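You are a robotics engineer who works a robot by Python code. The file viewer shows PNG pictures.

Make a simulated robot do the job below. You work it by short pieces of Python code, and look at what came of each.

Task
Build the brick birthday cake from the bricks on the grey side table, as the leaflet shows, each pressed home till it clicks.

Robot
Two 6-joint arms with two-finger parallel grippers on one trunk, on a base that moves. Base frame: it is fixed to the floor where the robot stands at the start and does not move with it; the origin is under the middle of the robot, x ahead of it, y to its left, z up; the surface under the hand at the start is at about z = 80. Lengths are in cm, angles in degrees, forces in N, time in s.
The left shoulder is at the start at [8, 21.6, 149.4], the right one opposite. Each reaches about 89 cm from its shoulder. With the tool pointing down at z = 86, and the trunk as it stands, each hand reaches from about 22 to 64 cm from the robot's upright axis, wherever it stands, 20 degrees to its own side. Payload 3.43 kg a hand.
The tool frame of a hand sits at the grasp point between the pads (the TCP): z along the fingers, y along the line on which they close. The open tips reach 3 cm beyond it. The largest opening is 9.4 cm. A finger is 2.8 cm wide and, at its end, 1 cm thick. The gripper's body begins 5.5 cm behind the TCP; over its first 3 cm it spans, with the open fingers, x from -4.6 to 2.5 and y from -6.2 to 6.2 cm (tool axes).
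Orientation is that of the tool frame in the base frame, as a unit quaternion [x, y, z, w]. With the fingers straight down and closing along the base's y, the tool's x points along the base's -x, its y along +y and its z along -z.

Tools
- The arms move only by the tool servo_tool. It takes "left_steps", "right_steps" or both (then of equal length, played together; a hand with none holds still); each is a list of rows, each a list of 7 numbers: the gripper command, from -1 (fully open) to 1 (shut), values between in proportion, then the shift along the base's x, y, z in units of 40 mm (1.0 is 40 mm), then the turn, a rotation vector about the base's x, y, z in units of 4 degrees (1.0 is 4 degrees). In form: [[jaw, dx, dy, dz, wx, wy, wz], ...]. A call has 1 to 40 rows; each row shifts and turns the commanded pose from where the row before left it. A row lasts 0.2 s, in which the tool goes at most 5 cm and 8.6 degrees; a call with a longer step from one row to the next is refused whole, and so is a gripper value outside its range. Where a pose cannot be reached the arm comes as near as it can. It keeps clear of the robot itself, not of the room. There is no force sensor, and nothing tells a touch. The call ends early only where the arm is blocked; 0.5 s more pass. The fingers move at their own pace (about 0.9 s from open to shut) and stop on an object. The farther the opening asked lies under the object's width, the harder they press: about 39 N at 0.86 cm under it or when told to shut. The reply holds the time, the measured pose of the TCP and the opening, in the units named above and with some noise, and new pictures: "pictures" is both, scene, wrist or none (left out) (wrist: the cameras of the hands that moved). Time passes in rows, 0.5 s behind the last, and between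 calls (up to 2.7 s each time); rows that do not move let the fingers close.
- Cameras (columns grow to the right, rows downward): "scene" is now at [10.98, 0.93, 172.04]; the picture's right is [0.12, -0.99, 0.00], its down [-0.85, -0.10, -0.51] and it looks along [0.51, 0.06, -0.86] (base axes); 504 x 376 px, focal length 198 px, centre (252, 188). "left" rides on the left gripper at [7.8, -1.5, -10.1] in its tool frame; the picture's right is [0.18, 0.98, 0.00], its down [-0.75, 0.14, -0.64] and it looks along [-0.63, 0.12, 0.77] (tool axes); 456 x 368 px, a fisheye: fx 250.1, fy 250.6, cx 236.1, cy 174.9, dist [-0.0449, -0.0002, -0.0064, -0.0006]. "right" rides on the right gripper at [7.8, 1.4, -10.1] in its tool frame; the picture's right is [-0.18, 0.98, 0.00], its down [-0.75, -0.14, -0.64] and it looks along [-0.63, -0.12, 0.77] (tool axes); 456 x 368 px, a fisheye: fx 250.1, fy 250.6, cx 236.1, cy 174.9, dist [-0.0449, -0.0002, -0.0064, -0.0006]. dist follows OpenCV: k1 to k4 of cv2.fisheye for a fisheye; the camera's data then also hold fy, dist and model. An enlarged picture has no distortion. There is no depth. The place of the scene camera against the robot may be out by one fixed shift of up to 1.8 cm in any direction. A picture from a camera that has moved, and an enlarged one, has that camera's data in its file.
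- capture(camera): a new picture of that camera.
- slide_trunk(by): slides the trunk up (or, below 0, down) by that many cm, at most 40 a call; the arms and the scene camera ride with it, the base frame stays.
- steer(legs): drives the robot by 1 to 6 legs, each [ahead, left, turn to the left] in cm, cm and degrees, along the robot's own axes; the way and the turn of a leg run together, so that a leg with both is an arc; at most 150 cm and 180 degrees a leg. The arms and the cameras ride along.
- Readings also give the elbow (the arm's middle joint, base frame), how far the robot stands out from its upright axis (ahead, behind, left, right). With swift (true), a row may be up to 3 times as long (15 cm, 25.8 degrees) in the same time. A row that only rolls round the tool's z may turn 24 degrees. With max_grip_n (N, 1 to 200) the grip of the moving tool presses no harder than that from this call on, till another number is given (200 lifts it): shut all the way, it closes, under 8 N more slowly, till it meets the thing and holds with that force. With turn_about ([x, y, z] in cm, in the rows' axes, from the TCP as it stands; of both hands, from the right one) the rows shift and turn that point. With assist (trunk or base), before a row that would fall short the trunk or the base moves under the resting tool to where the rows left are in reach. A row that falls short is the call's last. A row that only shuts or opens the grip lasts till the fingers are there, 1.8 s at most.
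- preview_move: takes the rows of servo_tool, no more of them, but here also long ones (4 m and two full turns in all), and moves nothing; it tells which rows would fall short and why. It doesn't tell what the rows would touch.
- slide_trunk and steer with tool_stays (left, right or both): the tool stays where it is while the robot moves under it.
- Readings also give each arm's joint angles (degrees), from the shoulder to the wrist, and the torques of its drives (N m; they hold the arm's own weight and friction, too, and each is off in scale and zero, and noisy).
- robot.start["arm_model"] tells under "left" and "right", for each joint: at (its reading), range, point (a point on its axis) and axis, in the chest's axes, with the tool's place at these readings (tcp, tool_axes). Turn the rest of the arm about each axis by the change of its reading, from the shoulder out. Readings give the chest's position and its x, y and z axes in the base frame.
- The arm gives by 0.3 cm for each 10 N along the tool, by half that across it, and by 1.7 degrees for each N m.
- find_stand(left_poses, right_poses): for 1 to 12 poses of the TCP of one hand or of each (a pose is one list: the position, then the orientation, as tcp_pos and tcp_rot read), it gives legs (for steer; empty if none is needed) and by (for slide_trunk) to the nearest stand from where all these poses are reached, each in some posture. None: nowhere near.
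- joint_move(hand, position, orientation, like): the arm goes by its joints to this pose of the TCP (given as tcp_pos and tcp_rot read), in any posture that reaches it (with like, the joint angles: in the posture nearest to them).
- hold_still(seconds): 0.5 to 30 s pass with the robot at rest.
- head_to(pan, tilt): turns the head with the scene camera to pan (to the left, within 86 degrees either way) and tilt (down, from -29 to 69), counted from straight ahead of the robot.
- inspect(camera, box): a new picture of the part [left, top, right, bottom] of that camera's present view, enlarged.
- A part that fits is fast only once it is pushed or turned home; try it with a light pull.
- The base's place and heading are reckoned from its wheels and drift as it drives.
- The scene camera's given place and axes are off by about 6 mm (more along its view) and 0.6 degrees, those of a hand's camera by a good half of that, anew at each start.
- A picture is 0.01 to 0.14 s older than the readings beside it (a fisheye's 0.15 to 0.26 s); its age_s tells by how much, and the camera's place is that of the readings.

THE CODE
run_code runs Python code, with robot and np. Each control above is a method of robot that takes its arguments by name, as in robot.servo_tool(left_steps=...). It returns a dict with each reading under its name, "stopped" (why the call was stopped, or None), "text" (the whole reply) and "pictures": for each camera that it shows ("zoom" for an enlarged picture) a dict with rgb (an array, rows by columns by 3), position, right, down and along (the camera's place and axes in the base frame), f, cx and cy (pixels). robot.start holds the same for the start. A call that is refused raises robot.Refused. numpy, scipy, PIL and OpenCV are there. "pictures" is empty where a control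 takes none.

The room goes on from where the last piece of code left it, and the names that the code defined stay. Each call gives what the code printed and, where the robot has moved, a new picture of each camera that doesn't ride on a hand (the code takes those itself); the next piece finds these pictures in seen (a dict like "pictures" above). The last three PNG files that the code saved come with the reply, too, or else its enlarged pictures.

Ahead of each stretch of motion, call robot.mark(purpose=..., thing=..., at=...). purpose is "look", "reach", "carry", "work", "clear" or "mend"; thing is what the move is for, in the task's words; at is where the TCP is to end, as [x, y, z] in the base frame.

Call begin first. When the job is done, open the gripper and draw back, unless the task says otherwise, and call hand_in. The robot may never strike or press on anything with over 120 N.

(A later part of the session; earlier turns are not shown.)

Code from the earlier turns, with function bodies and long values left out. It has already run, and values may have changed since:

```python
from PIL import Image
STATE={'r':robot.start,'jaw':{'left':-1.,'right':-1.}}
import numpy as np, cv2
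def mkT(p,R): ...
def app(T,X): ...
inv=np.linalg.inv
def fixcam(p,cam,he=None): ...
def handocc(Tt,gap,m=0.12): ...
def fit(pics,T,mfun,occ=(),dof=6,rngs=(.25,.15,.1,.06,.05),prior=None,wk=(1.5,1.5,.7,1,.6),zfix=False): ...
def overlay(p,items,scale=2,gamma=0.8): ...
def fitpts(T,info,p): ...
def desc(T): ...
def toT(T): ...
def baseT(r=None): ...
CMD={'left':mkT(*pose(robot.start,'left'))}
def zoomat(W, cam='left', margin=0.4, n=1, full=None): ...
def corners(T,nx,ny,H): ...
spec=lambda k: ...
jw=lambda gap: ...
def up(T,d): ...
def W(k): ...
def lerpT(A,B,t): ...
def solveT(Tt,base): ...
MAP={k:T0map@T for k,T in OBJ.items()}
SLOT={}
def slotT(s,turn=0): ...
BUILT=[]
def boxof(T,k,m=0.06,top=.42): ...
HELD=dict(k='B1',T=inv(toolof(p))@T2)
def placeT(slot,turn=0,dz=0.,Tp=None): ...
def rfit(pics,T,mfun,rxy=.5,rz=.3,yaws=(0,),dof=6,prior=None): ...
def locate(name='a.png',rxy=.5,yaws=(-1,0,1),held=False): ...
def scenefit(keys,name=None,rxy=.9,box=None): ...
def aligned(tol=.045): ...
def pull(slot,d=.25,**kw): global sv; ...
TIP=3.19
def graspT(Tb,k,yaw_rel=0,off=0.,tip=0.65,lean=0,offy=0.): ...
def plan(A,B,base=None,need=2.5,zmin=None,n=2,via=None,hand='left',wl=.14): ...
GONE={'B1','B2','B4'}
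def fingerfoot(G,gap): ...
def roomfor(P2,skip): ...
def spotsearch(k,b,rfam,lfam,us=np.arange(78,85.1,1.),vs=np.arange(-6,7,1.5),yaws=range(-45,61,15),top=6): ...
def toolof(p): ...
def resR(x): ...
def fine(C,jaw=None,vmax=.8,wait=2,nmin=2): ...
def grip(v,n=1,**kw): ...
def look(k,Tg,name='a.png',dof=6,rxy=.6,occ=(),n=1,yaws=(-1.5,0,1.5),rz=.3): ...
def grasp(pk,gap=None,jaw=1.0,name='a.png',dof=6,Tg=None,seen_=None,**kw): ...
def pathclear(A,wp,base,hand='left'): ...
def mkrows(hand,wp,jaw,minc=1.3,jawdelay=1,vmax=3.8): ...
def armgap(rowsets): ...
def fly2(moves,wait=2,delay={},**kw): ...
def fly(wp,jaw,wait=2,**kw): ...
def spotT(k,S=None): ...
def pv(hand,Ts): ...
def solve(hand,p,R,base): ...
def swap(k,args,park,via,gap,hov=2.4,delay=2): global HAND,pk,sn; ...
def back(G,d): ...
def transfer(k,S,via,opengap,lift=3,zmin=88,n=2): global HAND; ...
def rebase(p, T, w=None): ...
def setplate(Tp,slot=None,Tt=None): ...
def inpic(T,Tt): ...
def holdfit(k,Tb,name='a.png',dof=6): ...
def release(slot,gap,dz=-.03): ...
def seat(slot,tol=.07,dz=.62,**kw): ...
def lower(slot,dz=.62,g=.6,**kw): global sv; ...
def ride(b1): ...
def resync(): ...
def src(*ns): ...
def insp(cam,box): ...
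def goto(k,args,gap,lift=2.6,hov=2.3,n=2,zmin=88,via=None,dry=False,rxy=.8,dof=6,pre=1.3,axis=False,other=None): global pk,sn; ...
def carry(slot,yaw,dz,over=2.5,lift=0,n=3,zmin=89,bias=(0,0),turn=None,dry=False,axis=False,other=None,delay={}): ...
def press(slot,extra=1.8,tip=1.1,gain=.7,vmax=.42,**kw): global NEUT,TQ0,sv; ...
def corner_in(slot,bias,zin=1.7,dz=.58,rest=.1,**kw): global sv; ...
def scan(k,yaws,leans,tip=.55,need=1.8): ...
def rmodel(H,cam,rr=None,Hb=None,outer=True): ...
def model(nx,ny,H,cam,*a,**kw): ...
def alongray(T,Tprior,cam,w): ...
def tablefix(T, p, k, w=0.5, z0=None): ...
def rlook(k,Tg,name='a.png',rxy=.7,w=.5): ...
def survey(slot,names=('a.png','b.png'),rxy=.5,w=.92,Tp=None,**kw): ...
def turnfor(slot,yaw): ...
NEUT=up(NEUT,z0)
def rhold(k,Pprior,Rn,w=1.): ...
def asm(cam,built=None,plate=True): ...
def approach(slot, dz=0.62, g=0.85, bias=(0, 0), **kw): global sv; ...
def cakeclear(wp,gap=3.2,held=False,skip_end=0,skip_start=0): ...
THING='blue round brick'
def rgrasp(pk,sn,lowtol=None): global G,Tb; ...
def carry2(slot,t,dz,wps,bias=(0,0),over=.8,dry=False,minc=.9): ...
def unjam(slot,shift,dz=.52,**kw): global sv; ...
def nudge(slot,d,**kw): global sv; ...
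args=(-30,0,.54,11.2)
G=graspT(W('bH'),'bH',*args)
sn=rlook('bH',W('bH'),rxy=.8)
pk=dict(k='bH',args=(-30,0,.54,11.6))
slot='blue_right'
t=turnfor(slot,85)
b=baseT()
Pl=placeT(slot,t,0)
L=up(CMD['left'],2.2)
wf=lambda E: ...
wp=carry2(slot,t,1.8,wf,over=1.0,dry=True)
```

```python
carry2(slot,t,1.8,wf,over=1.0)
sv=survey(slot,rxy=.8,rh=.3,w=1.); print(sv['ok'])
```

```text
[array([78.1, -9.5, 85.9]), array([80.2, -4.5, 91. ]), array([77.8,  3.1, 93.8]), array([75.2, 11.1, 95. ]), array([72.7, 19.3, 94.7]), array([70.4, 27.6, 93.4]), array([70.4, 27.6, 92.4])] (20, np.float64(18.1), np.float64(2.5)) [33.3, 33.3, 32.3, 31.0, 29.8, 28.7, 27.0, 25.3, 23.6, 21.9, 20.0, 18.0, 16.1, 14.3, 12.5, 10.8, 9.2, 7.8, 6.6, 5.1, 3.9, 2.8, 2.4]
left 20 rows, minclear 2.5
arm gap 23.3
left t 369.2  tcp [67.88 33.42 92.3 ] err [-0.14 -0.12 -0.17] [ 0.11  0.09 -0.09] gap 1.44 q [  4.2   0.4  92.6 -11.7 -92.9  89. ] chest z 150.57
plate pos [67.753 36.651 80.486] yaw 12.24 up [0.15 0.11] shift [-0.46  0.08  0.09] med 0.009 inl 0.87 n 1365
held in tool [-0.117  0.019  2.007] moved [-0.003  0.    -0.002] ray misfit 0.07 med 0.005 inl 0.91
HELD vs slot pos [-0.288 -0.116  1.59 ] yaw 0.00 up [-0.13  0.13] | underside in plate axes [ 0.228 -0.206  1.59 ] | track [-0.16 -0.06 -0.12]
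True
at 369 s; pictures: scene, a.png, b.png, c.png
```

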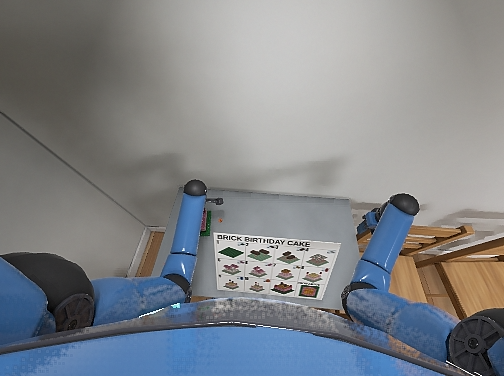

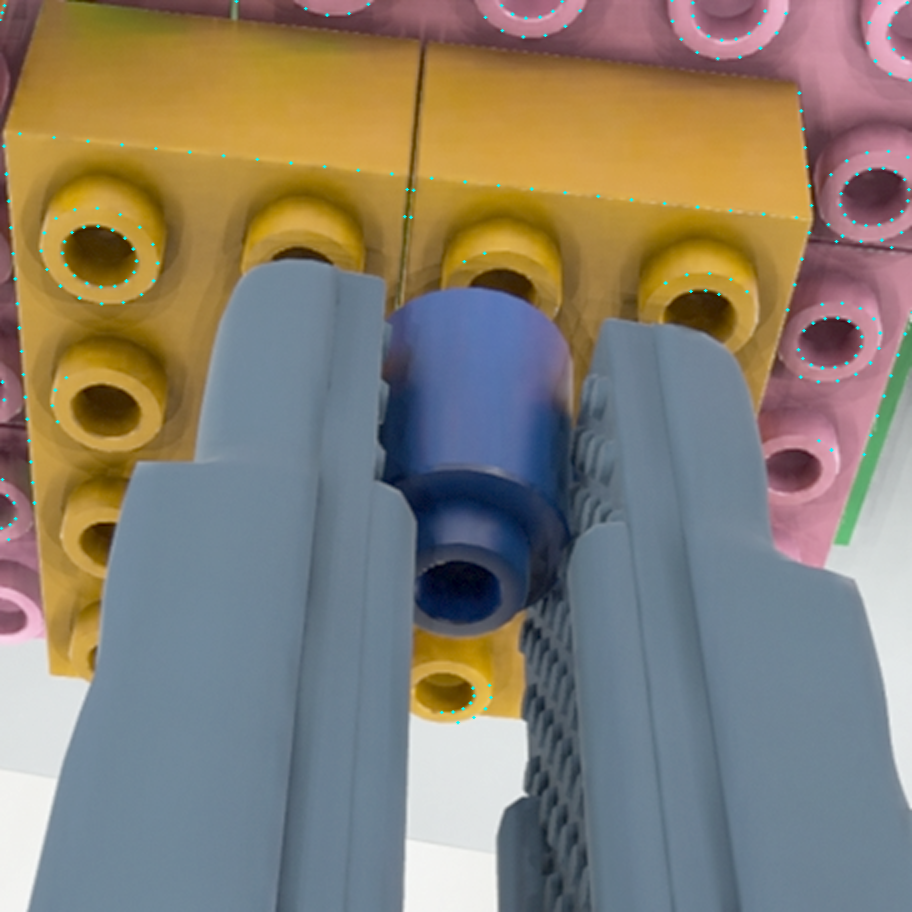

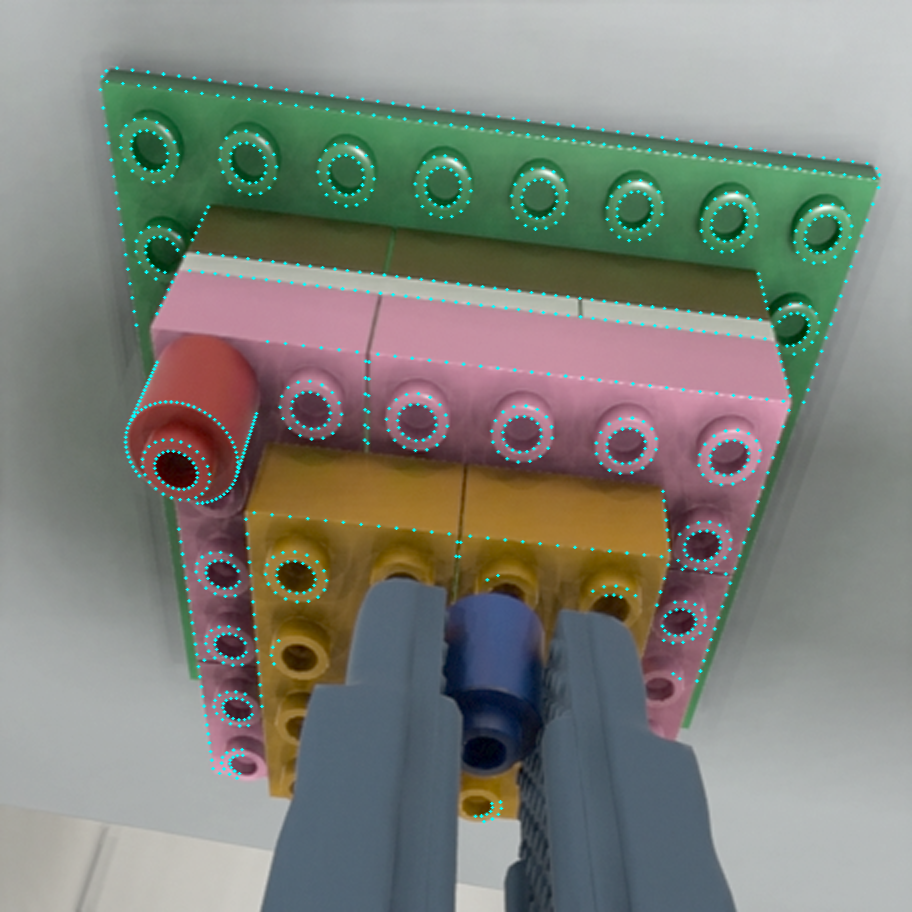

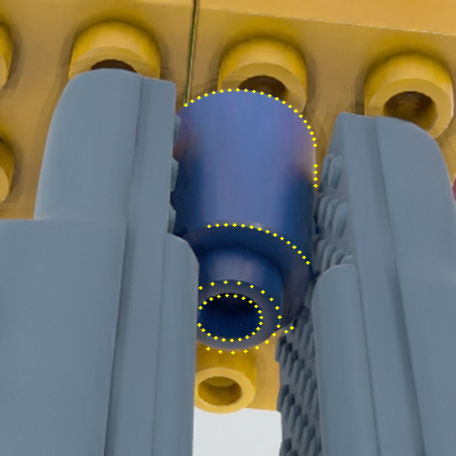

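```python
setplate(sv['Tp'],slot); approach(slot,dz=.6,g=1.0,w=1.); aligned(.05)
```

```text
fine t 370.3  tcp [67.7  33.68 91.43] err [-0.06 -0.03 -0.05] [ 0.23  0.08 -0.09] gap 1.44 q [  4.5   0.1  91.3 -11.7 -91.3  88.9] chest z 150.57
plate pos [67.612 36.544 80.481] yaw 12.20 up [0.12 0.04] shift [-0.32 -0.18 -0.13] med 0.008 inl 0.87 n 1340
held in tool [-0.117  0.017  2.007] moved [-0.001 -0.002 -0.   ] ray misfit 0.07 med 0.006 inl 0.86
HELD vs slot pos [ 0.049 -0.025  0.704] yaw -0.00 up [-0.11  0.12] | underside in plate axes [0.004 0.06  0.704] | track [-0.33 -0.13 -0.03]
stud errors [0.06 0.06]
at 370 s; pictures: scene, a.png, c.png
```

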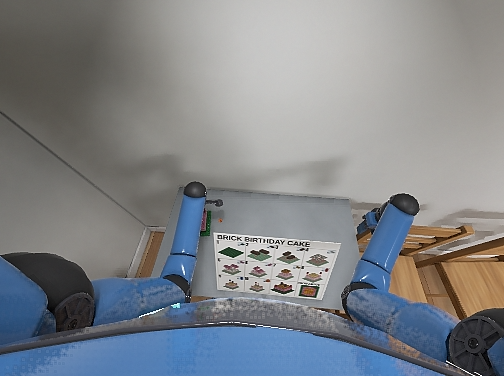

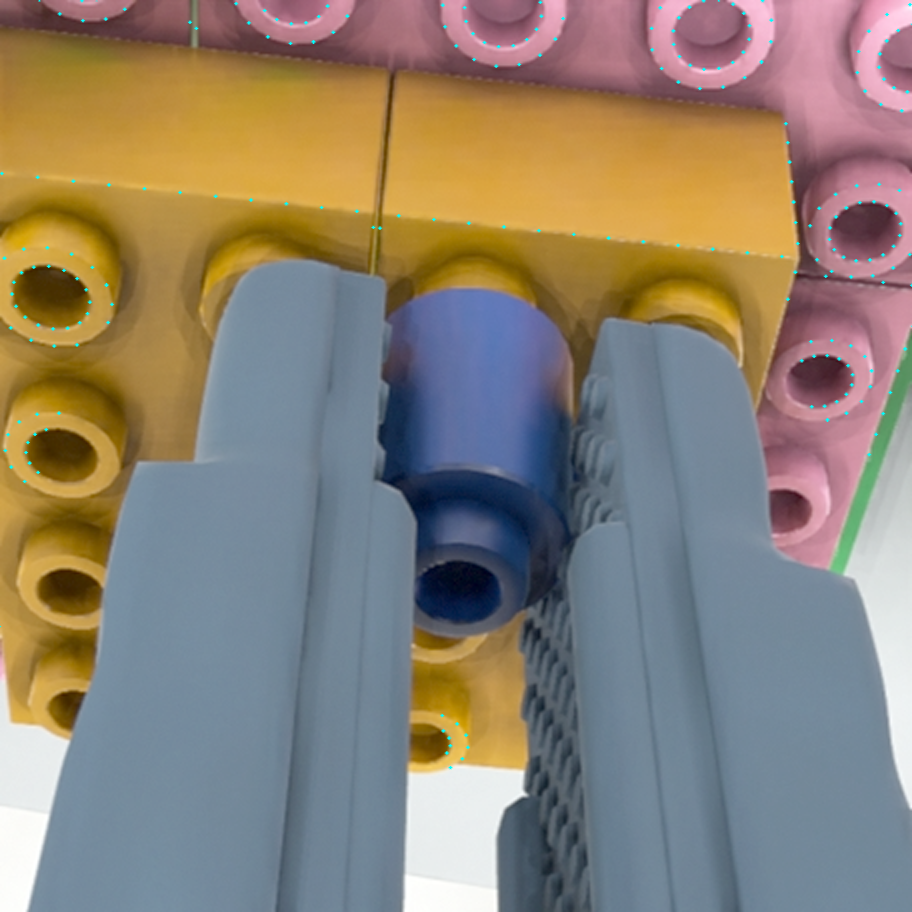

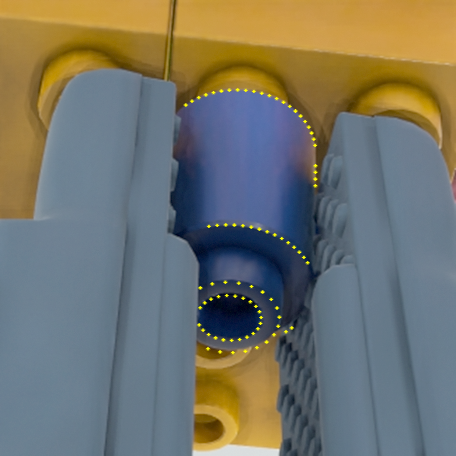

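```python
press(slot,extra=1.05,gain=0.15,tip=0,vmax=.35,w=1.,rh=.25)
```

```text
fine t 372.0  tcp [67.5  33.59 90.68] err [-0.25 -0.18  0.96] [ 0.5  -0.14 -0.19] gap 1.44 q [  4.6   0.6  89.1 -11.8 -89.6  89.2] chest z 150.86
force [  3.9   0.  -22.6]
plate pos [67.685 36.575 80.474] yaw 12.05 up [0.16 0.08] shift [-0.27 -0.11 -0.04] med 0.008 inl 0.88 n 1317
held in tool [-0.12   0.018  2.005] moved [-0.002  0.002 -0.002] ray misfit 0.07 med 0.006 inl 0.89
HELD vs slot pos [ 0.05  -0.024 -0.043] yaw -0.00 up [-0.23  0.28] | underside in plate axes [ 0.006  0.067 -0.043] | track [-0.25 -0.16  0.97]
at 372 s; pictures: scene, a.png, c.png
```

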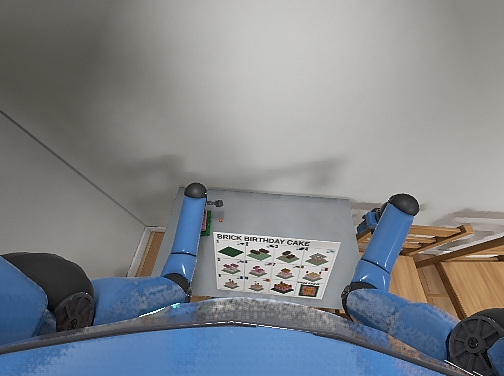

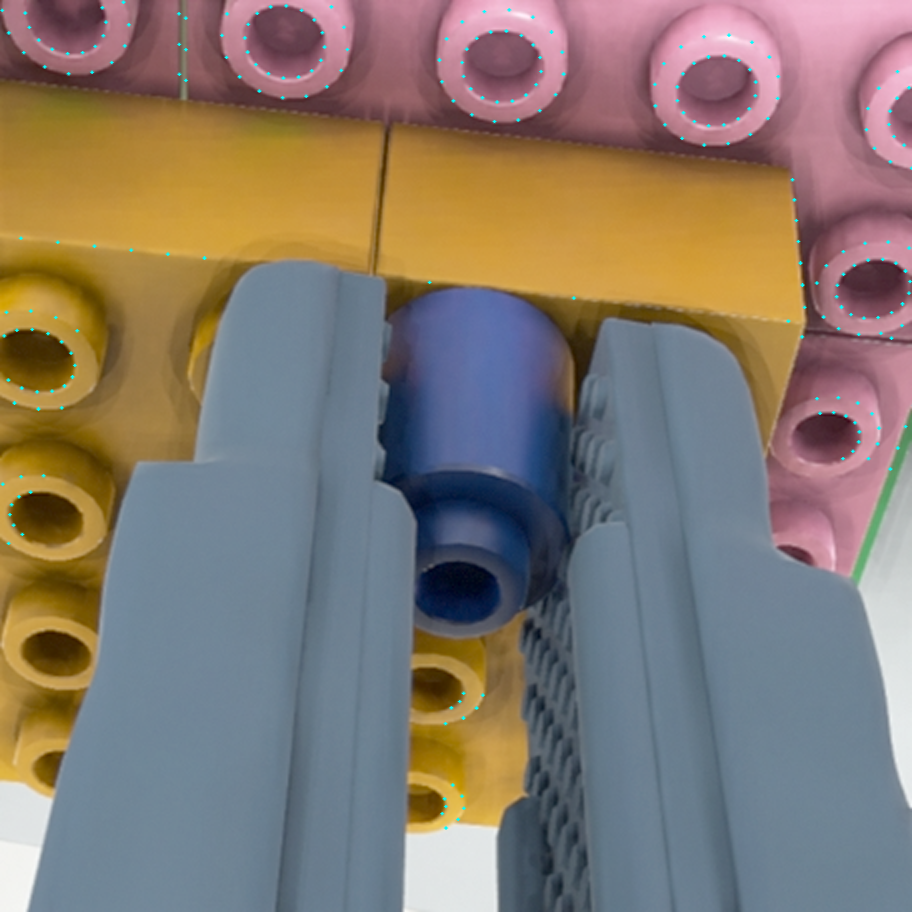

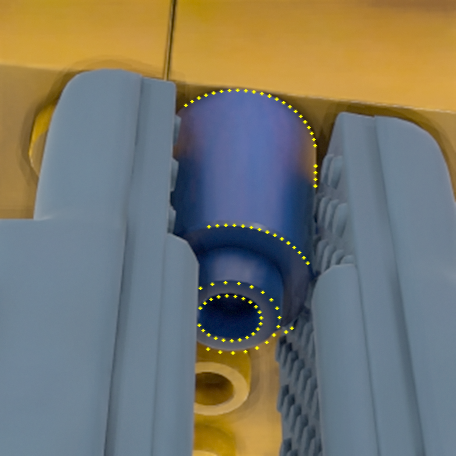

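```python
z0=sv['rel'][2,3]; NEUT=up(NEUT,z0); pull(slot,d=.25,w=1.)
assert abs(sv['rel'][2,3]-z0)<.07
release(slot,3.0,dz=-.1)
b=baseT(); print(b)
res=scenefit(['fL'],rxy=.8); print(desc(toT(res['fL'])),desc(MAP['fL']))
for y in(60,75,90,105,120,135):
    print('fH',y,[(L_,round(solveT(graspT(MAP['fH'],'fH',y,0,.05,L_),b)[2],1),round(solveT(up(graspT(MAP['fH'],'fH',y,0,.05,L_),2.2),b)[2],1)) for L_ in(-4,-5,-6,-7,-8)])
for ub in(b[0],24.5,23,22):
    for y in(-45,0,45,90):
        print('fL',round(ub,1),y,[(L_,round(solveT(up(graspT(MAP['fL'],'fL',y,0,.05,L_),2.2),[ub]+b[1:])[1],1)) for L_ in(-12,-8,-4,0,4,8,12)])
    print('fH',[(L_,round(solveT(graspT(MAP['fH'],'fH',90,0,.05,L_),[ub]+b[1:])[2],1)) for L_ in(0,-2,-4,-6)])
```

```text
fine t 373.1  tcp [67.58 33.53 90.75] err [-0.18 -0.17 -0.23] [ 0.07  0.07 -0.17] gap 1.44 q [  4.6   0.2  90.1 -11.6 -90.2  89.1] chest z 150.64
force [1.3 1.4 1.2]
plate pos [67.651 36.556 80.492] yaw 12.17 up [-0.03  0.56] shift [-0.3  -0.13 -0.02] med 0.008 inl 0.87 n 1316
held in tool [-0.122  0.018  2.004] moved [-0.002 -0.001 -0.002] ray misfit 0.08 med 0.007 inl 0.91
HELD vs slot pos [ 0.038 -0.026 -0.031] yaw 0.00 up [-0.58  0.31] | underside in plate axes [ 0.009  0.067 -0.031] | track [-0.3  -0.05 -0.24]
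release t 374.2  tcp [67.75 33.59 90.58] err [-0.01 -0.11 -0.05] [ 0.23  0.09 -0.25] gap 2.99 q [  4.5   0.5  89.4 -11.7 -89.8  89.2] chest z 150.65
plate pos [67.435 36.509 80.556] yaw 11.61 up [0.11 0.05] shift [-0.52 -0.17  0.04] med 0.011 inl 0.76 n 1233
[np.float64(26.090748772534553), np.float64(0.2320798172881074), np.float64(-1.3917921181244584), np.float64(150.61051249766567)]
fL shift [-0.19  0.23  0.  ] dyaw 0.00 med 0.050
pos [50.946 40.189 80.326] yaw -0.00 up [0. 0.] pos [51.121 39.941 80.326] yaw 0.00 up [0. 0.]
fH 60 [(-4, np.float64(1.2), np.float64(1.5)), (-5, np.float64(1.4), np.float64(1.7)), (-6, np.float64(1.6), np.float64(1.9)), (-7, np.float64(1.8), np.float64(2.1)), (-8, np.float64(2.1), np.float64(2.3))]
fH 75 [(-4, np.float64(1.3), np.float64(1.6)), (-5, np.float64(1.5), np.float64(1.8)), (-6, np.float64(1.7), np.float64(2.0)), (-7, np.float64(1.9), np.float64(2.2)), (-8, np.float64(2.2), np.float64(2.4))]
fH 90 [(-4, np.float64(1.3), np.float64(1.5)), (-5, np.float64(1.5), np.float64(1.8)), (-6, np.float64(1.8), np.float64(2.0)), (-7, np.float64(2.0), np.float64(2.3)), (-8, np.float64(2.3), np.float64(2.5))]
fH 105 [(-4, np.float64(1.2), np.float64(1.4)), (-5, np.float64(1.4), np.float64(1.6)), (-6, np.float64(1.6), np.float64(1.8)), (-7, np.float64(1.9), np.float64(2.1)), (-8, np.float64(2.1), np.float64(2.3))]
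fH 120 [(-4, np.float64(1.0), np.float64(1.2)), (-5, np.float64(1.2), np.float64(1.4)), (-6, np.float64(1.4), np.float64(1.6)), (-7, np.float64(1.7), np.float64(1.8)), (-8, np.float64(1.9), np.float64(2.1))]
fH 135 [(-4, np.float64(0.8), np.float64(1.0)), (-5, np.float64(1.0), np.float64(1.2)), (-6, np.float64(1.2), np.float64(1.4)), (-7, np.float64(1.4), np.float64(1.6)), (-8, np.float64(1.6), np.float64(1.8))]
fL 26.1 -45 [(-12, np.float64(2.3)), (-8, np.float64(1.0)), (-4, np.float64(0.2)), (0, np.float64(-0.3)), (4, np.float64(-0.7)), (8, np.float64(-0.5)), (12, np.float64(0.1))]
fL 26.1 0 [(-12, np.float64(6.4)), (-8, np.float64(4.1)), (-4, np.float64(1.9)), (0, np.float64(-0.3)), (4, np.float64(-2.4)), (8, np.float64(-4.3)), (12, np.float64(-5.5))]
fL 26.1 45 [(-12, np.float64(7.5)), (-8, np.float64(4.8)), (-4, np.float64(2.3)), (0, np.float64(-0.3)), (4, np.float64(-2.8)), (8, np.float64(-5.3)), (12, np.float64(-7.7))]
fL 26.1 90 [(-12, np.float64(4.9)), (-8, np.float64(2.9)), (-4, np.float64(1.2)), (0, np.float64(-0.3)), (4, np.float64(-1.7)), (8, np.float64(-2.9)), (12, np.float64(-3.9))]
fH [(0, np.float64(0.2)), (-2, np.float64(0.7)), (-4, np.float64(1.3)), (-6, np.float64(1.8))]
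fL 24.5 -45 [(-12, np.float64(5.0)), (-8, np.float64(3.3)), (-4, np.float64(2.4)), (0, np.float64(1.8)), (4, np.float64(1.3)), (8, np.float64(1.0)), (12, np.float64(1.4))]
fL 24.5 0 [(-12, np.float64(8.6)), (-8, np.float64(6.2)), (-4, np.float64(4.0)), (0, np.float64(1.8)), (4, np.float64(-0.4)), (8, np.float64(-2.4)), (12, np.float64(-4.2))]
fL 24.5 45 [(-12, np.float64(9.5)), (-8, np.float64(6.9)), (-4, np.float64(4.3)), (0, np.float64(1.8)), (4, np.float64(-0.7)), (8, np.float64(-3.2)), (12, np.float64(-5.6))]
fL 24.5 90 [(-12, np.float64(6.6)), (-8, np.float64(4.8)), (-4, np.float64(3.2)), (0, np.float64(1.8)), (4, np.float64(0.4)), (8, np.float64(-0.7)), (12, np.float64(-1.3))]
fH [(0, np.float64(0.3)), (-2, np.float64(0.8)), (-4, np.float64(1.3)), (-6, np.float64(1.8))]
fL 23 -45 [(-12, np.float64(7.5)), (-8, np.float64(5.8)), (-4, np.float64(4.5)), (0, np.float64(3.8)), (4, np.float64(3.2)), (8, np.float64(2.9)), (12, np.float64(2.7))]
fL 23 0 [(-12, np.float64(11.1)), (-8, np.float64(8.3)), (-4, np.float64(6.0)), (0, np.float64(3.8)), (4, np.float64(1.6)), (8, np.float64(-0.5)), (12, np.float64(-2.5))]
fL 23 45 [(-12, np.float64(11.5)), (-8, np.float64(8.9)), (-4, np.float64(6.3)), (0, np.float64(3.8)), (4, np.float64(1.3)), (8, np.float64(-1.2)), (12, np.float64(-3.5))]
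fL 23 90 [(-12, np.float64(8.4)), (-8, np.float64(6.7)), (-4, np.float64(5.2)), (0, np.float64(3.8)), (4, np.float64(2.5)), (8, np.float64(1.6)), (12, np.float64(1.3))]
fH [(0, np.float64(0.3)), (-2, np.float64(0.8)), (-4, np.float64(1.4)), (-6, np.float64(1.9))]
fL 22 -45 [(-12, np.float64(9.2)), (-8, np.float64(7.5)), (-4, np.float64(5.9)), (0, np.float64(5.1)), (4, np.float64(4.5)), (8, np.float64(4.1)), (12, np.float64(3.9))]
fL 22 0 [(-12, np.float64(12.7)), (-8, np.float64(9.9)), (-4, np.float64(7.4)), (0, np.float64(5.1)), (4, np.float64(2.9)), (8, np.float64(0.8)), (12, np.float64(-1.2))]
fL 22 45 [(-12, np.float64(12.9)), (-8, np.float64(10.2)), (-4, np.float64(7.6)), (0, np.float64(5.1)), (4, np.float64(2.6)), (8, np.float64(0.2)), (12, np.float64(-2.1))]
fL 22 90 [(-12, np.float64(9.6)), (-8, np.float64(8.0)), (-4, np.float64(6.5)), (0, np.float64(5.1)), (4, np.float64(3.9)), (8, np.float64(3.3)), (12, np.float64(3.0))]
fH [(0, np.float64(0.4)), (-2, np.float64(0.9)), (-4, np.float64(1.4)), (-6, np.float64(2.0))]
at 374 s; pictures: scene, c.png, a.png
```

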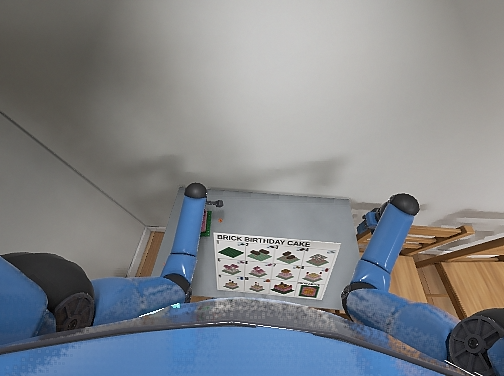

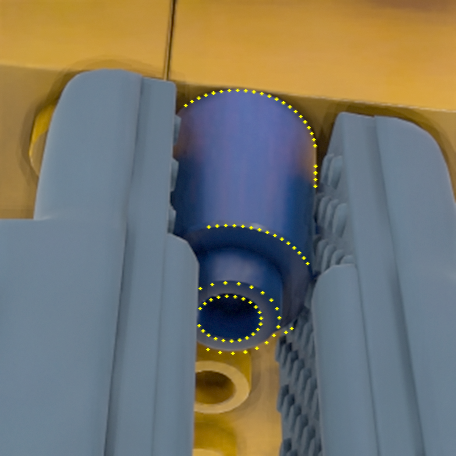

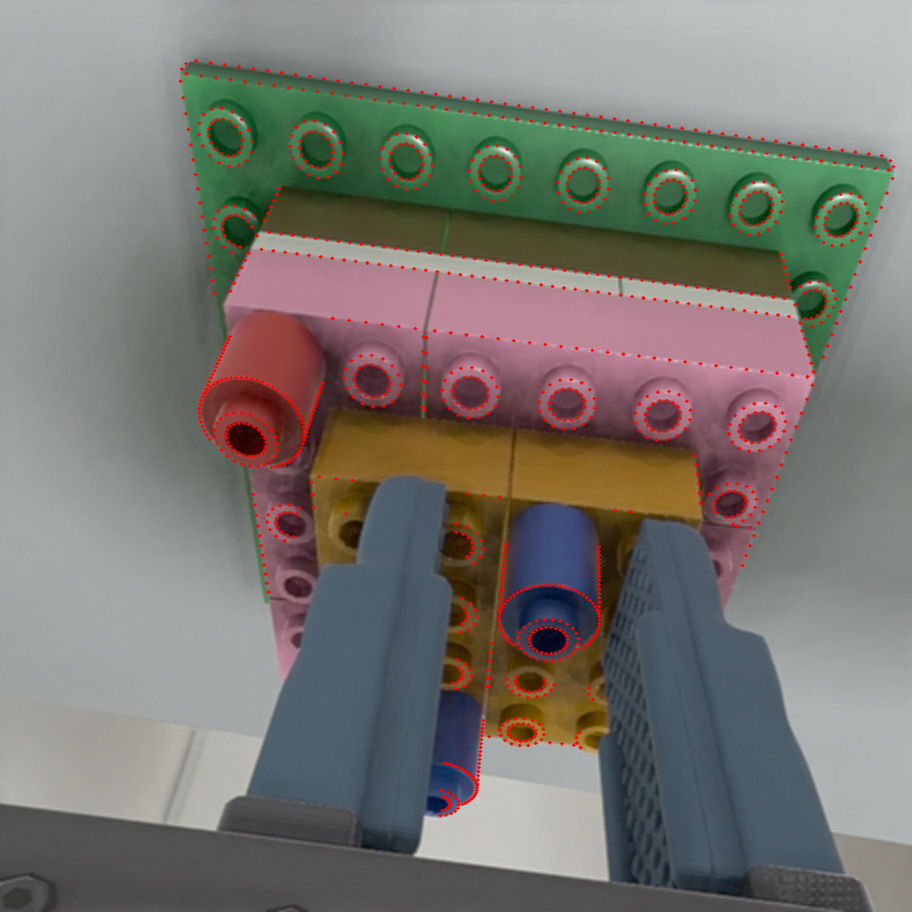

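```python
THING='orange round plate'
def bodyclear(T):
    Pi=inv(W('plate')); F=np.array([[x,y,z] for x in(-4.6,-2,0,2.5) for y in np.arange(-5,5.1,1) for z in(-5.5,-7)]+[[x,y,-8.3] for x in(6,8,10) for y in(-3.5,-1.5,.5)])
    B=[(np.r_[np.array(SLOT[s][:2])-e,0],np.r_[np.array(SLOT[s][:2])+e,SLOT[s][3]+.44]) for s in BUILT for e in [np.array(spec(SLOT[s][4])[:2])[::-1 if SLOT[s][2] else 1]*.8]]
    X=app(Pi@T,F); return round(min(np.linalg.norm(np.maximum(np.maximum(lo-X,X-hi),0),axis=1).min() for lo,hi in B),2)
args=(90,0,.03,-6); G=graspT(W('fH'),'fH',*args); print('body',bodyclear(G),'flame in plate',(inv(W('plate'))@W('fH'))[:3,3].round(2),solveT(toT(G),b))
L=up(CMD['left'],2.7); E=up(G,2.0); M=lerpT(L,up(G,6),.62); M[2,3]=L[2,3]-.6
wp=[L,M,up(G,5.5),E]; print([toT(T)[:3,3].round(1) for T in wp],pathclear(CMD['left'],wp,b),cakeclear(wp,3.0),[bodyclear(T) for T in wp])
```

```text
body 1.42 flame in plate [  1.22 -11.3   -0.13] (array([  2.191,   7.696,  67.277,   6.211, -75.163,  87.598]), np.float64(39.836877054645896), np.float64(1.7935821862311547))
[array([70.1, 27.8, 93.3]), array([71.8, 22.9, 92.7]), array([72.8, 20. , 88.5]), array([72.8, 20. , 85. ])] (6, np.float64(20.3), np.float64(2.0)) [0.2, 0.3, 0.4, 0.4, 0.4, 0.6, 0.9, 0.9, 0.8, 0.9, 0.9, 0.8, 1.0, 1.4, 1.8, 2.2, 2.7, 2.9, 2.9, 3.0, 3.1, 3.3, 3.6, 3.8, 3.9, 4.1, 4.4, 4.7, 4.8, 4.7, 4.6, 4.5, 4.5, 4.5, 4.5, 4.5] [np.float64(9.49), np.float64(9.02), np.float64(4.85), np.float64(2.37)]
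at 374 s; pictures: none, as the robot has not moved
```

```python
pk=dict(k='fH',args=args)
robot.mark(purpose='reach',thing=THING,at=list(G[:3,3])); fly(wp,jw(3.0))
sn=rlook('fH',W('fH'),rxy=.8)
Tp2,i2,p2=locate(rxy=.6,name='b.png')
```

```text
left 7 rows, minclear 2.0
arm gap 31.1
left t 376.3  tcp [70.87 26.03 85.05] err [-0.24 -0.11 -0.02] [ 0.07  0.16 -0.14] gap 3.02 q [  1.9   6.3  72.9   6.  -79.5  88.3] chest z 150.65
fH pos [70.894 25.754 80.412] yaw 4.76 up [0. 0.] | shift [-0.25 -0.06  0.05] med 0.004 inl 0.99 n 149
   on table [70.89 25.76 80.41] in tool [-0.35 -0.11  4.68]
plate pos [67.253 36.531 79.691] yaw 12.90 up [1.3  5.24] shift [-0.42 -0.1  -0.81] med 0.011 inl 0.81 n 84
at 376 s; pictures: scene, a.png, b.png
```

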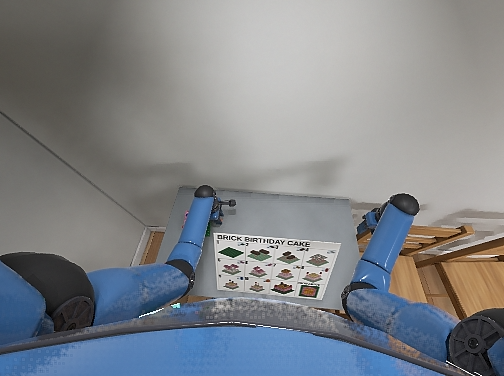

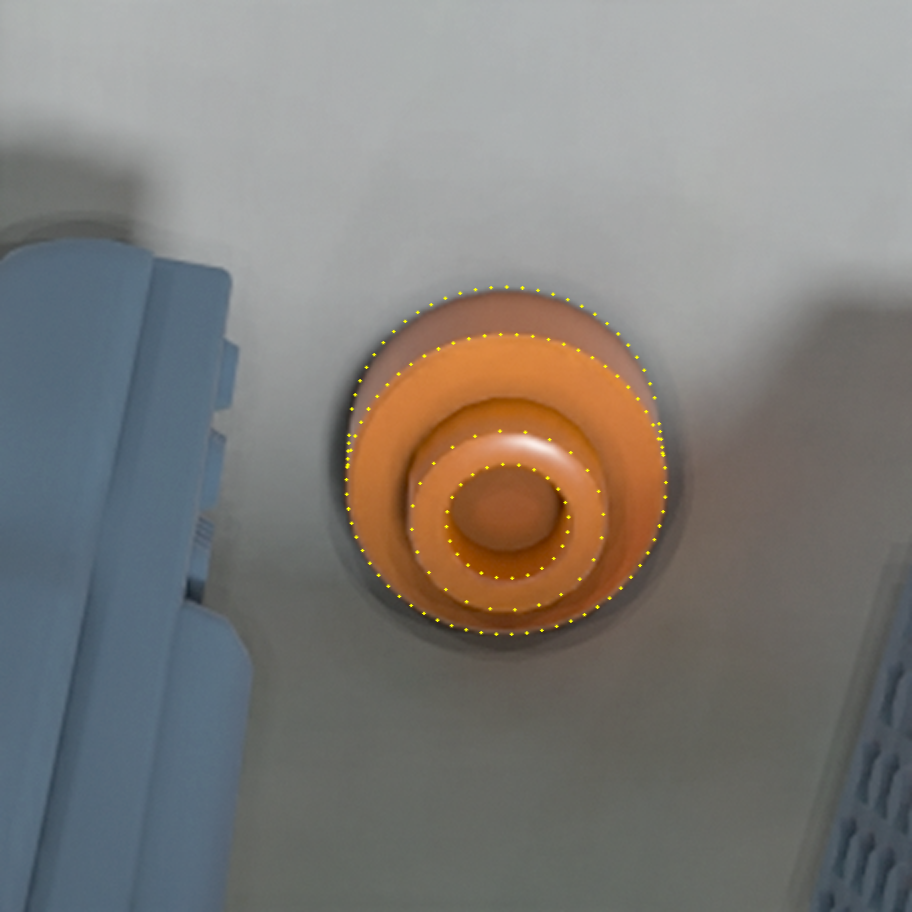

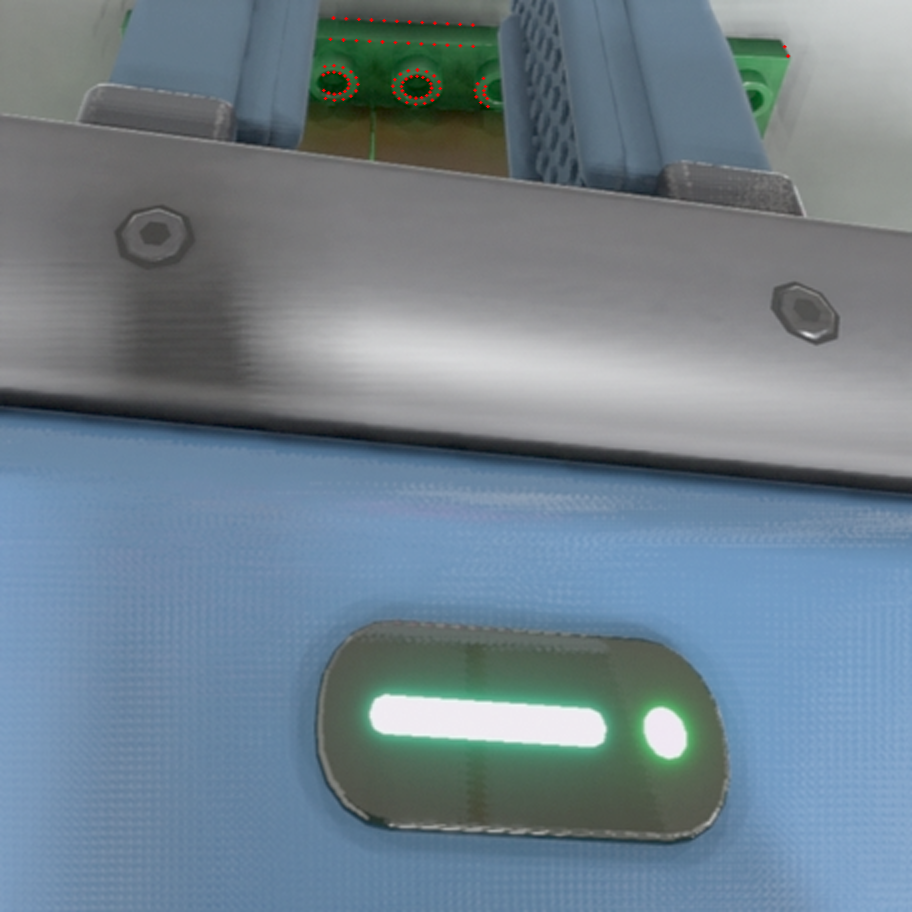

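```python
def rhold(k,Pprior,Rn,w=1.,wy=.6):
    f=robot.capture(camera='left')['pictures']['left']; Tt=toolof(fixcam(f,'left')); Th=Tt@mkT(Pprior,Rn)
    p=zoomat(corners(Th,*spec(k)),margin=.6,full=f,n=2); p['occ']=handocc(Tt,STATE['r']['left_finger_gap'],m=0.)
    T2,i2=rfit([p],Th,lambda c:model(*spec(k),c),rxy=.25,rz=.2,dof=3); free=(inv(Tt)@T2)[:3,3]; cam=app(inv(Tt),p['position'][None])[0]
    ycon=cam+(free-cam)*(.009-cam[1])/(free[1]-cam[1]); T3,e=alongray(T2,Th,p['position'],w); pr=(inv(Tt)@T3)[:3,3]
    print('free',free.round(3),'by y=0',ycon.round(3),'by prior',pr.round(3),'med %.3f inl %.2f n %d'%(i2['med'],i2['inl'],i2['n']),'gap',STATE['r']['left_finger_gap'])
    Image.fromarray(overlay(p,[(fitpts(T2,i2,p),(255,255,0))],2,.65)).save('a.png')
    HELD.update(k=k,T=mkT((1-wy)*pr+wy*ycon,Rn)); print('tips above underside %.2f'%(app(inv(HELD['T']),np.array([[0,0,TIP]]))[0,2]+spec(k)[2]))
pk=dict(k='fH',args=(90,0,.0,-6))
P,want=rgrasp(pk,sn,lowtol=.09)
```

```text
to go [ 0.08  0.22 -2.02]
fine t 377.3  tcp [70.98 26.29 83.14] err [-0.21 -0.07  0.09] [-0.01  0.08 -0.13] gap 2.99 q [  2.3   7.6  67.5   6.1 -75.4  87.5] chest z 150.64
fH pos [70.947 25.819 80.384] yaw 4.71 up [ 0.13 -0.09] | shift [ 0.02 -0.04 -0.11] med 0.004 inl 0.98 n 149
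want [0.05 0.   2.7 ] free [ 0.08 -0.01  2.81] mix [ 0.1  -0.02  2.78]
grip t 378.3  tcp [71.02 26.29 83.14] err [-0.17 -0.07  0.09] [-0.01  0.08 -0.13] gap 1.44 q [  2.2   7.7  67.5   6.  -75.4  87.6] chest z 150.64
free [0.095 0.014 2.784] by y=0 [0.119 0.009 2.742] by prior [0.1   0.013 2.776] med 0.005 inl 0.96 n 100 gap 1.44
tips above underside 0.20
at 379 s; pictures: scene, b.png, a.png
```

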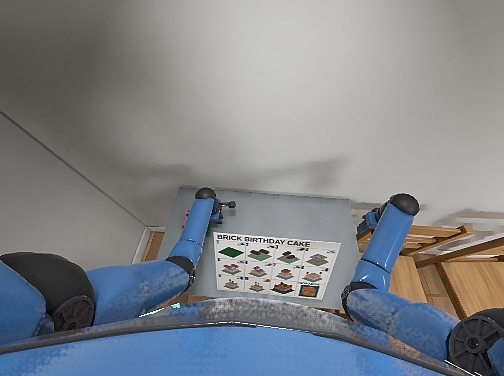

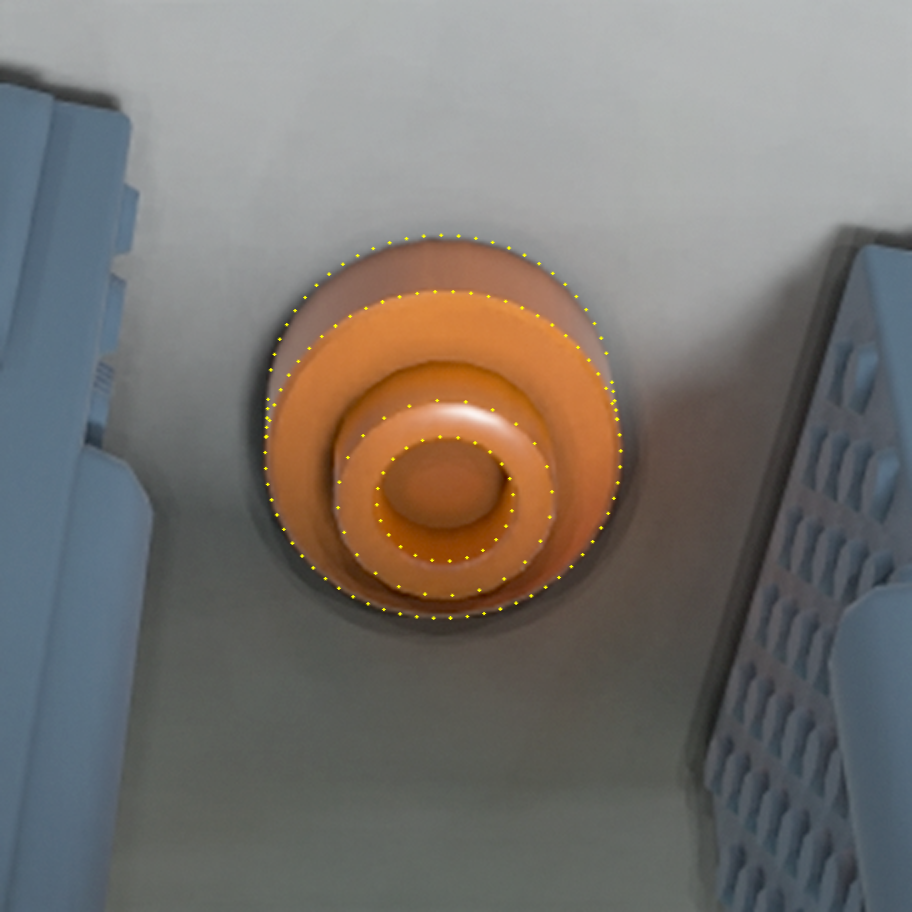

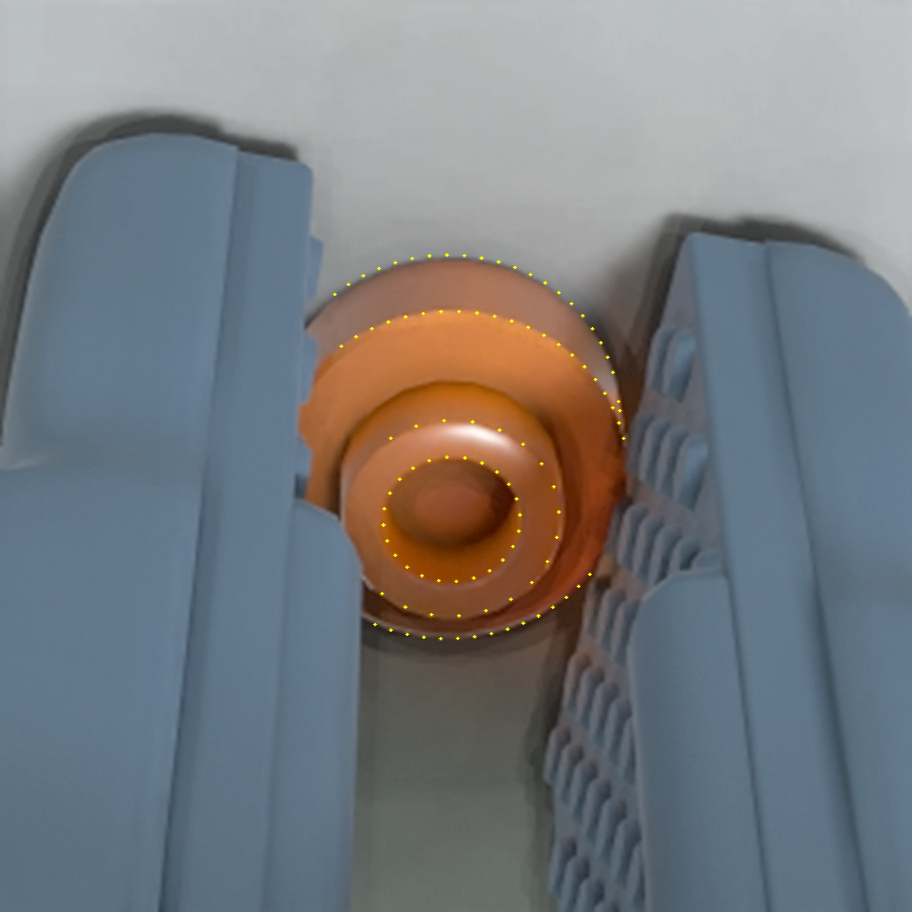

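```python
GONE.add('fH'); slot='flame_right'; t=turnfor(slot,83); C0=CMD['left'].copy()
def wf(E):
    M=lerpT(C0,E,.22); M[2,3]=C0[2,3]+.62*(E[2,3]-C0[2,3]); M2=lerpT(C0,E,.6); M2[2,3]=E[2,3]-.5
    return [up(C0,.7),up(C0,3),M,M2,E]
wp=carry2(slot,t,2.3,wf,over=.5,dry=True); print([bodyclear(T) for T in wp])
carry2(slot,t,2.3,wf,over=.5)
sv=survey(slot,rxy=.8,rh=.3,w=1.); print(sv['ok'])
```

```text
[array([72.9, 20.2, 83.7]), array([72.9, 20.2, 86. ]), array([72.2, 22. , 90.4]), array([71. , 25.3, 94.4]), array([69.8, 28.6, 94.9]), array([69.8, 28.6, 94.4])] (6, np.float64(15.9), np.float64(2.1)) [4.4, 4.4, 4.4, 4.4, 4.4, 4.4, 4.4, 4.3, 4.1, 4.0, 3.9, 3.8, 3.6, 3.5, 3.3, 3.2, 3.3, 3.0, 2.8, 2.6, 2.5, 2.5, 2.6, 2.4, 2.1, 2.0, 2.0, 2.2, 2.1, 2.0, 2.1, 2.1, 2.2, 2.3, 2.3, 2.1, 1.9]
[np.float64(1.73), np.float64(2.69), np.float64(6.19), np.float64(10.3), np.float64(10.72), np.float64(10.22)]
[array([72.9, 20.2, 83.7]), array([72.9, 20.2, 86. ]), array([72.2, 22. , 90.4]), array([71. , 25.3, 94.4]), array([69.8, 28.6, 94.9]), array([69.8, 28.6, 94.4])] (6, np.float64(15.9), np.float64(2.1)) [4.4, 4.4, 4.4, 4.4, 4.4, 4.4, 4.4, 4.3, 4.1, 4.0, 3.9, 3.8, 3.6, 3.5, 3.3, 3.2, 3.3, 3.0, 2.8, 2.6, 2.5, 2.5, 2.6, 2.4, 2.1, 2.0, 2.0, 2.2, 2.1, 2.0, 2.1, 2.1, 2.2, 2.3, 2.3, 2.1, 1.9]
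left 7 rows, minclear 2.1
arm gap 31.1
left t 380.7  tcp [67.18 34.5  94.49] err [-0.17 -0.02  0.  ] [-0.01  0.08  0.01] gap 1.44 q [ 15.9   0.9  96.4   5.7 -98.8  76.3] chest z 150.61
plate pos [67.55  36.557 80.359] yaw 11.60 up [ 0.16 -0.06] shift [-0.12 -0.07 -0.14] med 0.009 inl 0.84 n 1485
held in tool [0.11  0.008 2.755] moved [-0.002 -0.002 -0.001] ray misfit -0.09 med 0.012 inl 0.84
HELD vs slot pos [-0.147  0.088  2.286] yaw 0.00 up [-0.06 -0.01] | underside in plate axes [-0.135  0.105  2.286] | track [-0.24 -0.02 -0.15]
True
at 381 s; pictures: scene, a.png, b.png, c.png
```

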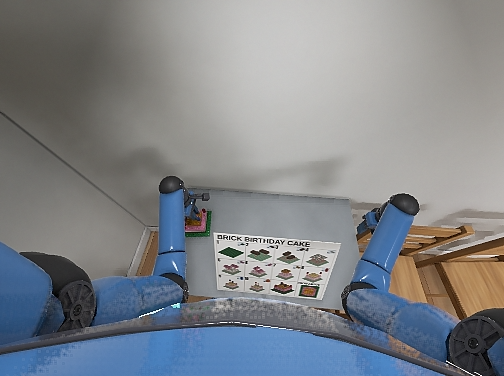

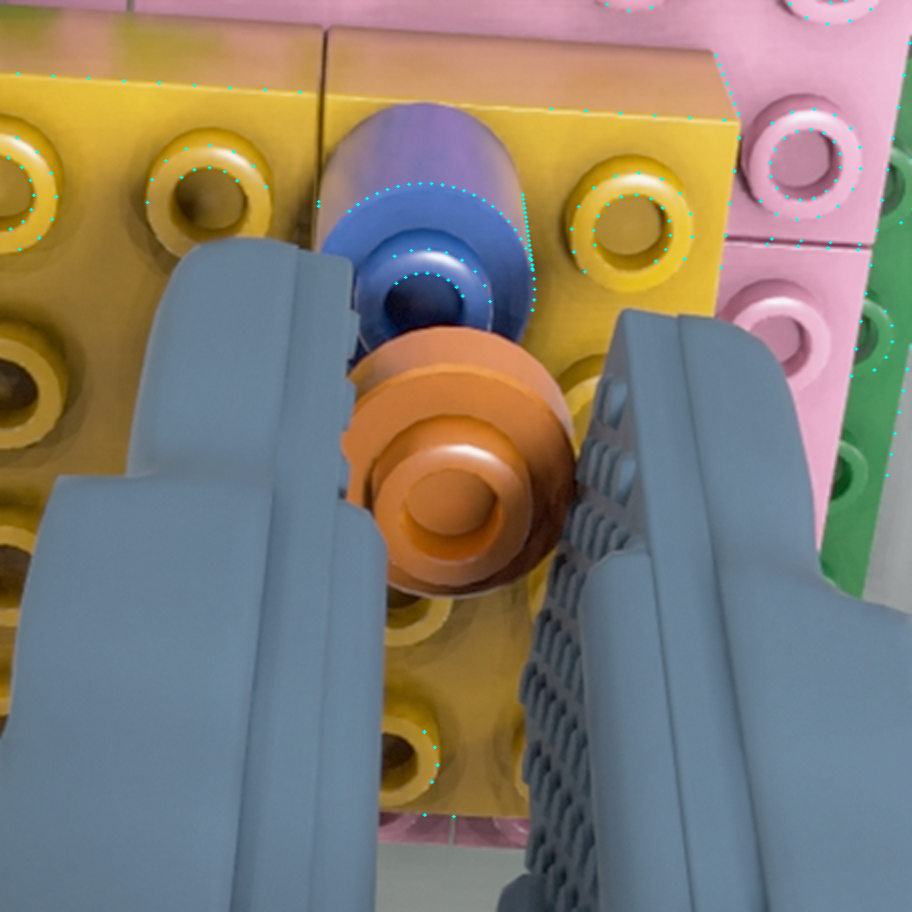

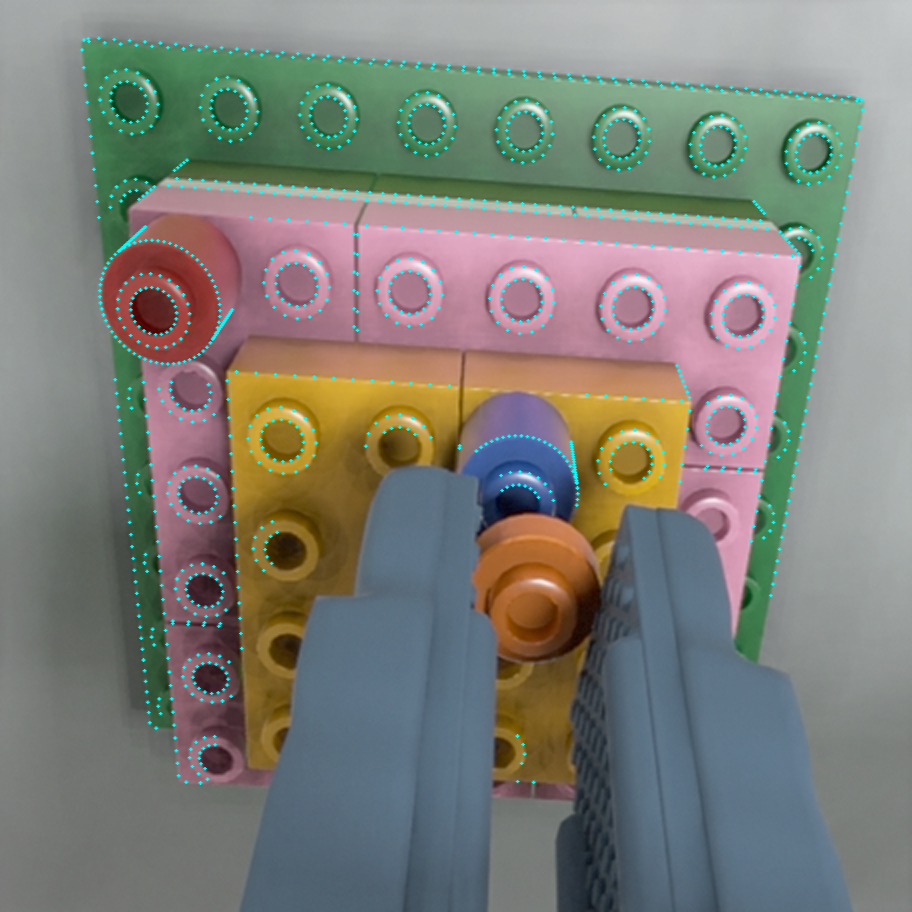

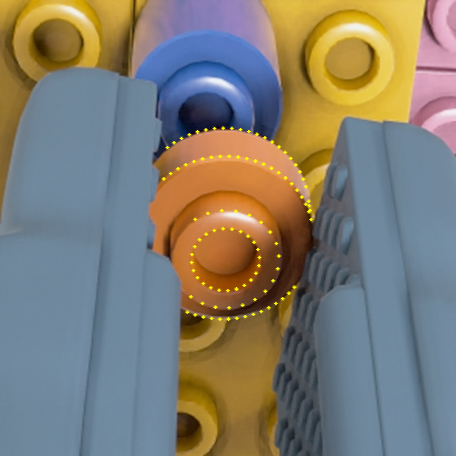

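```python
def candleoff(cs):
    p=sv['p1']; p['occ']=handocc(sv['Tt'],STATE['r']['left_finger_gap'],m=.03)+[boxof(sv['Th'],HELD['k'],m=0.0)]; Tc=sv['Tp']@slotT(cs)
    def top(c):
        X,Tn,kd=rmodel(1.92,c); v=(kd!=2)&(X[:,2]>-.7); return X[v],Tn[v],kd[v]
    T2,i2=fit([p],Tc,top,dof=2,rngs=(.08,.06,.05)); d=(inv(Tc)@T2)[:3,3]; print(cs,'offset',d.round(3),'med %.3f inl %.2f n %d'%(i2['med'],i2['inl'],i2['n'])); return d
co=candleoff('blue_right')
def approach2(slot,dz,g,off=(0,0),**kw):
    global sv
    e=sv['bot'][:2]-np.array(off[:2]); z=sv['bot'][2]; C=up(CMD['left'],dz-z); C[:3,3]-=sv['Tp'][:3,:3]@np.r_[e*g,0]
    fine([up(C,.5*(z-dz)),C] if z-dz>.5 else C,vmax=.55); sv=survey(slot,names=('a.png',),rxy=.35,**kw); assert sv['ok']; setplate(sv['Tp'],slot)
    e=sv['bot'][:2]-np.array(off[:2]); print('error',e.round(3),np.hypot(*e).round(3)); return np.hypot(*e)
setplate(sv['Tp'],slot); approach2(slot,.6,(.8,.6),off=co,w=1.)
```

```text
blue_right offset [0.005 0.001 0.   ] med 0.004 inl 0.97 n 58
fine t 382.2  tcp [67.38 34.42 92.93] err [-0.09 -0.06  0.13] [-0.01  0.08  0.01] gap 1.44 q [ 15.6   1.2  93.1   5.7 -95.8  76.2] chest z 150.61
plate pos [67.47  36.411 80.417] yaw 11.53 up [ 0.27 -0.14] shift [-0.35 -0.15 -0.1 ] med 0.009 inl 0.88 n 1391
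held in tool [0.111 0.009 2.755] moved [0.001 0.001 0.   ] ray misfit -0.07 med 0.011 inl 0.89
HELD vs slot pos [0.038 0.018 0.649] yaw 0.00 up [-0.06  0.04] | underside in plate axes [0.041 0.012 0.649] | track [-0.24 -0.19 -0.05]
error [0.036 0.011] 0.038
at 382 s; pictures: scene, a.png, c.png
```

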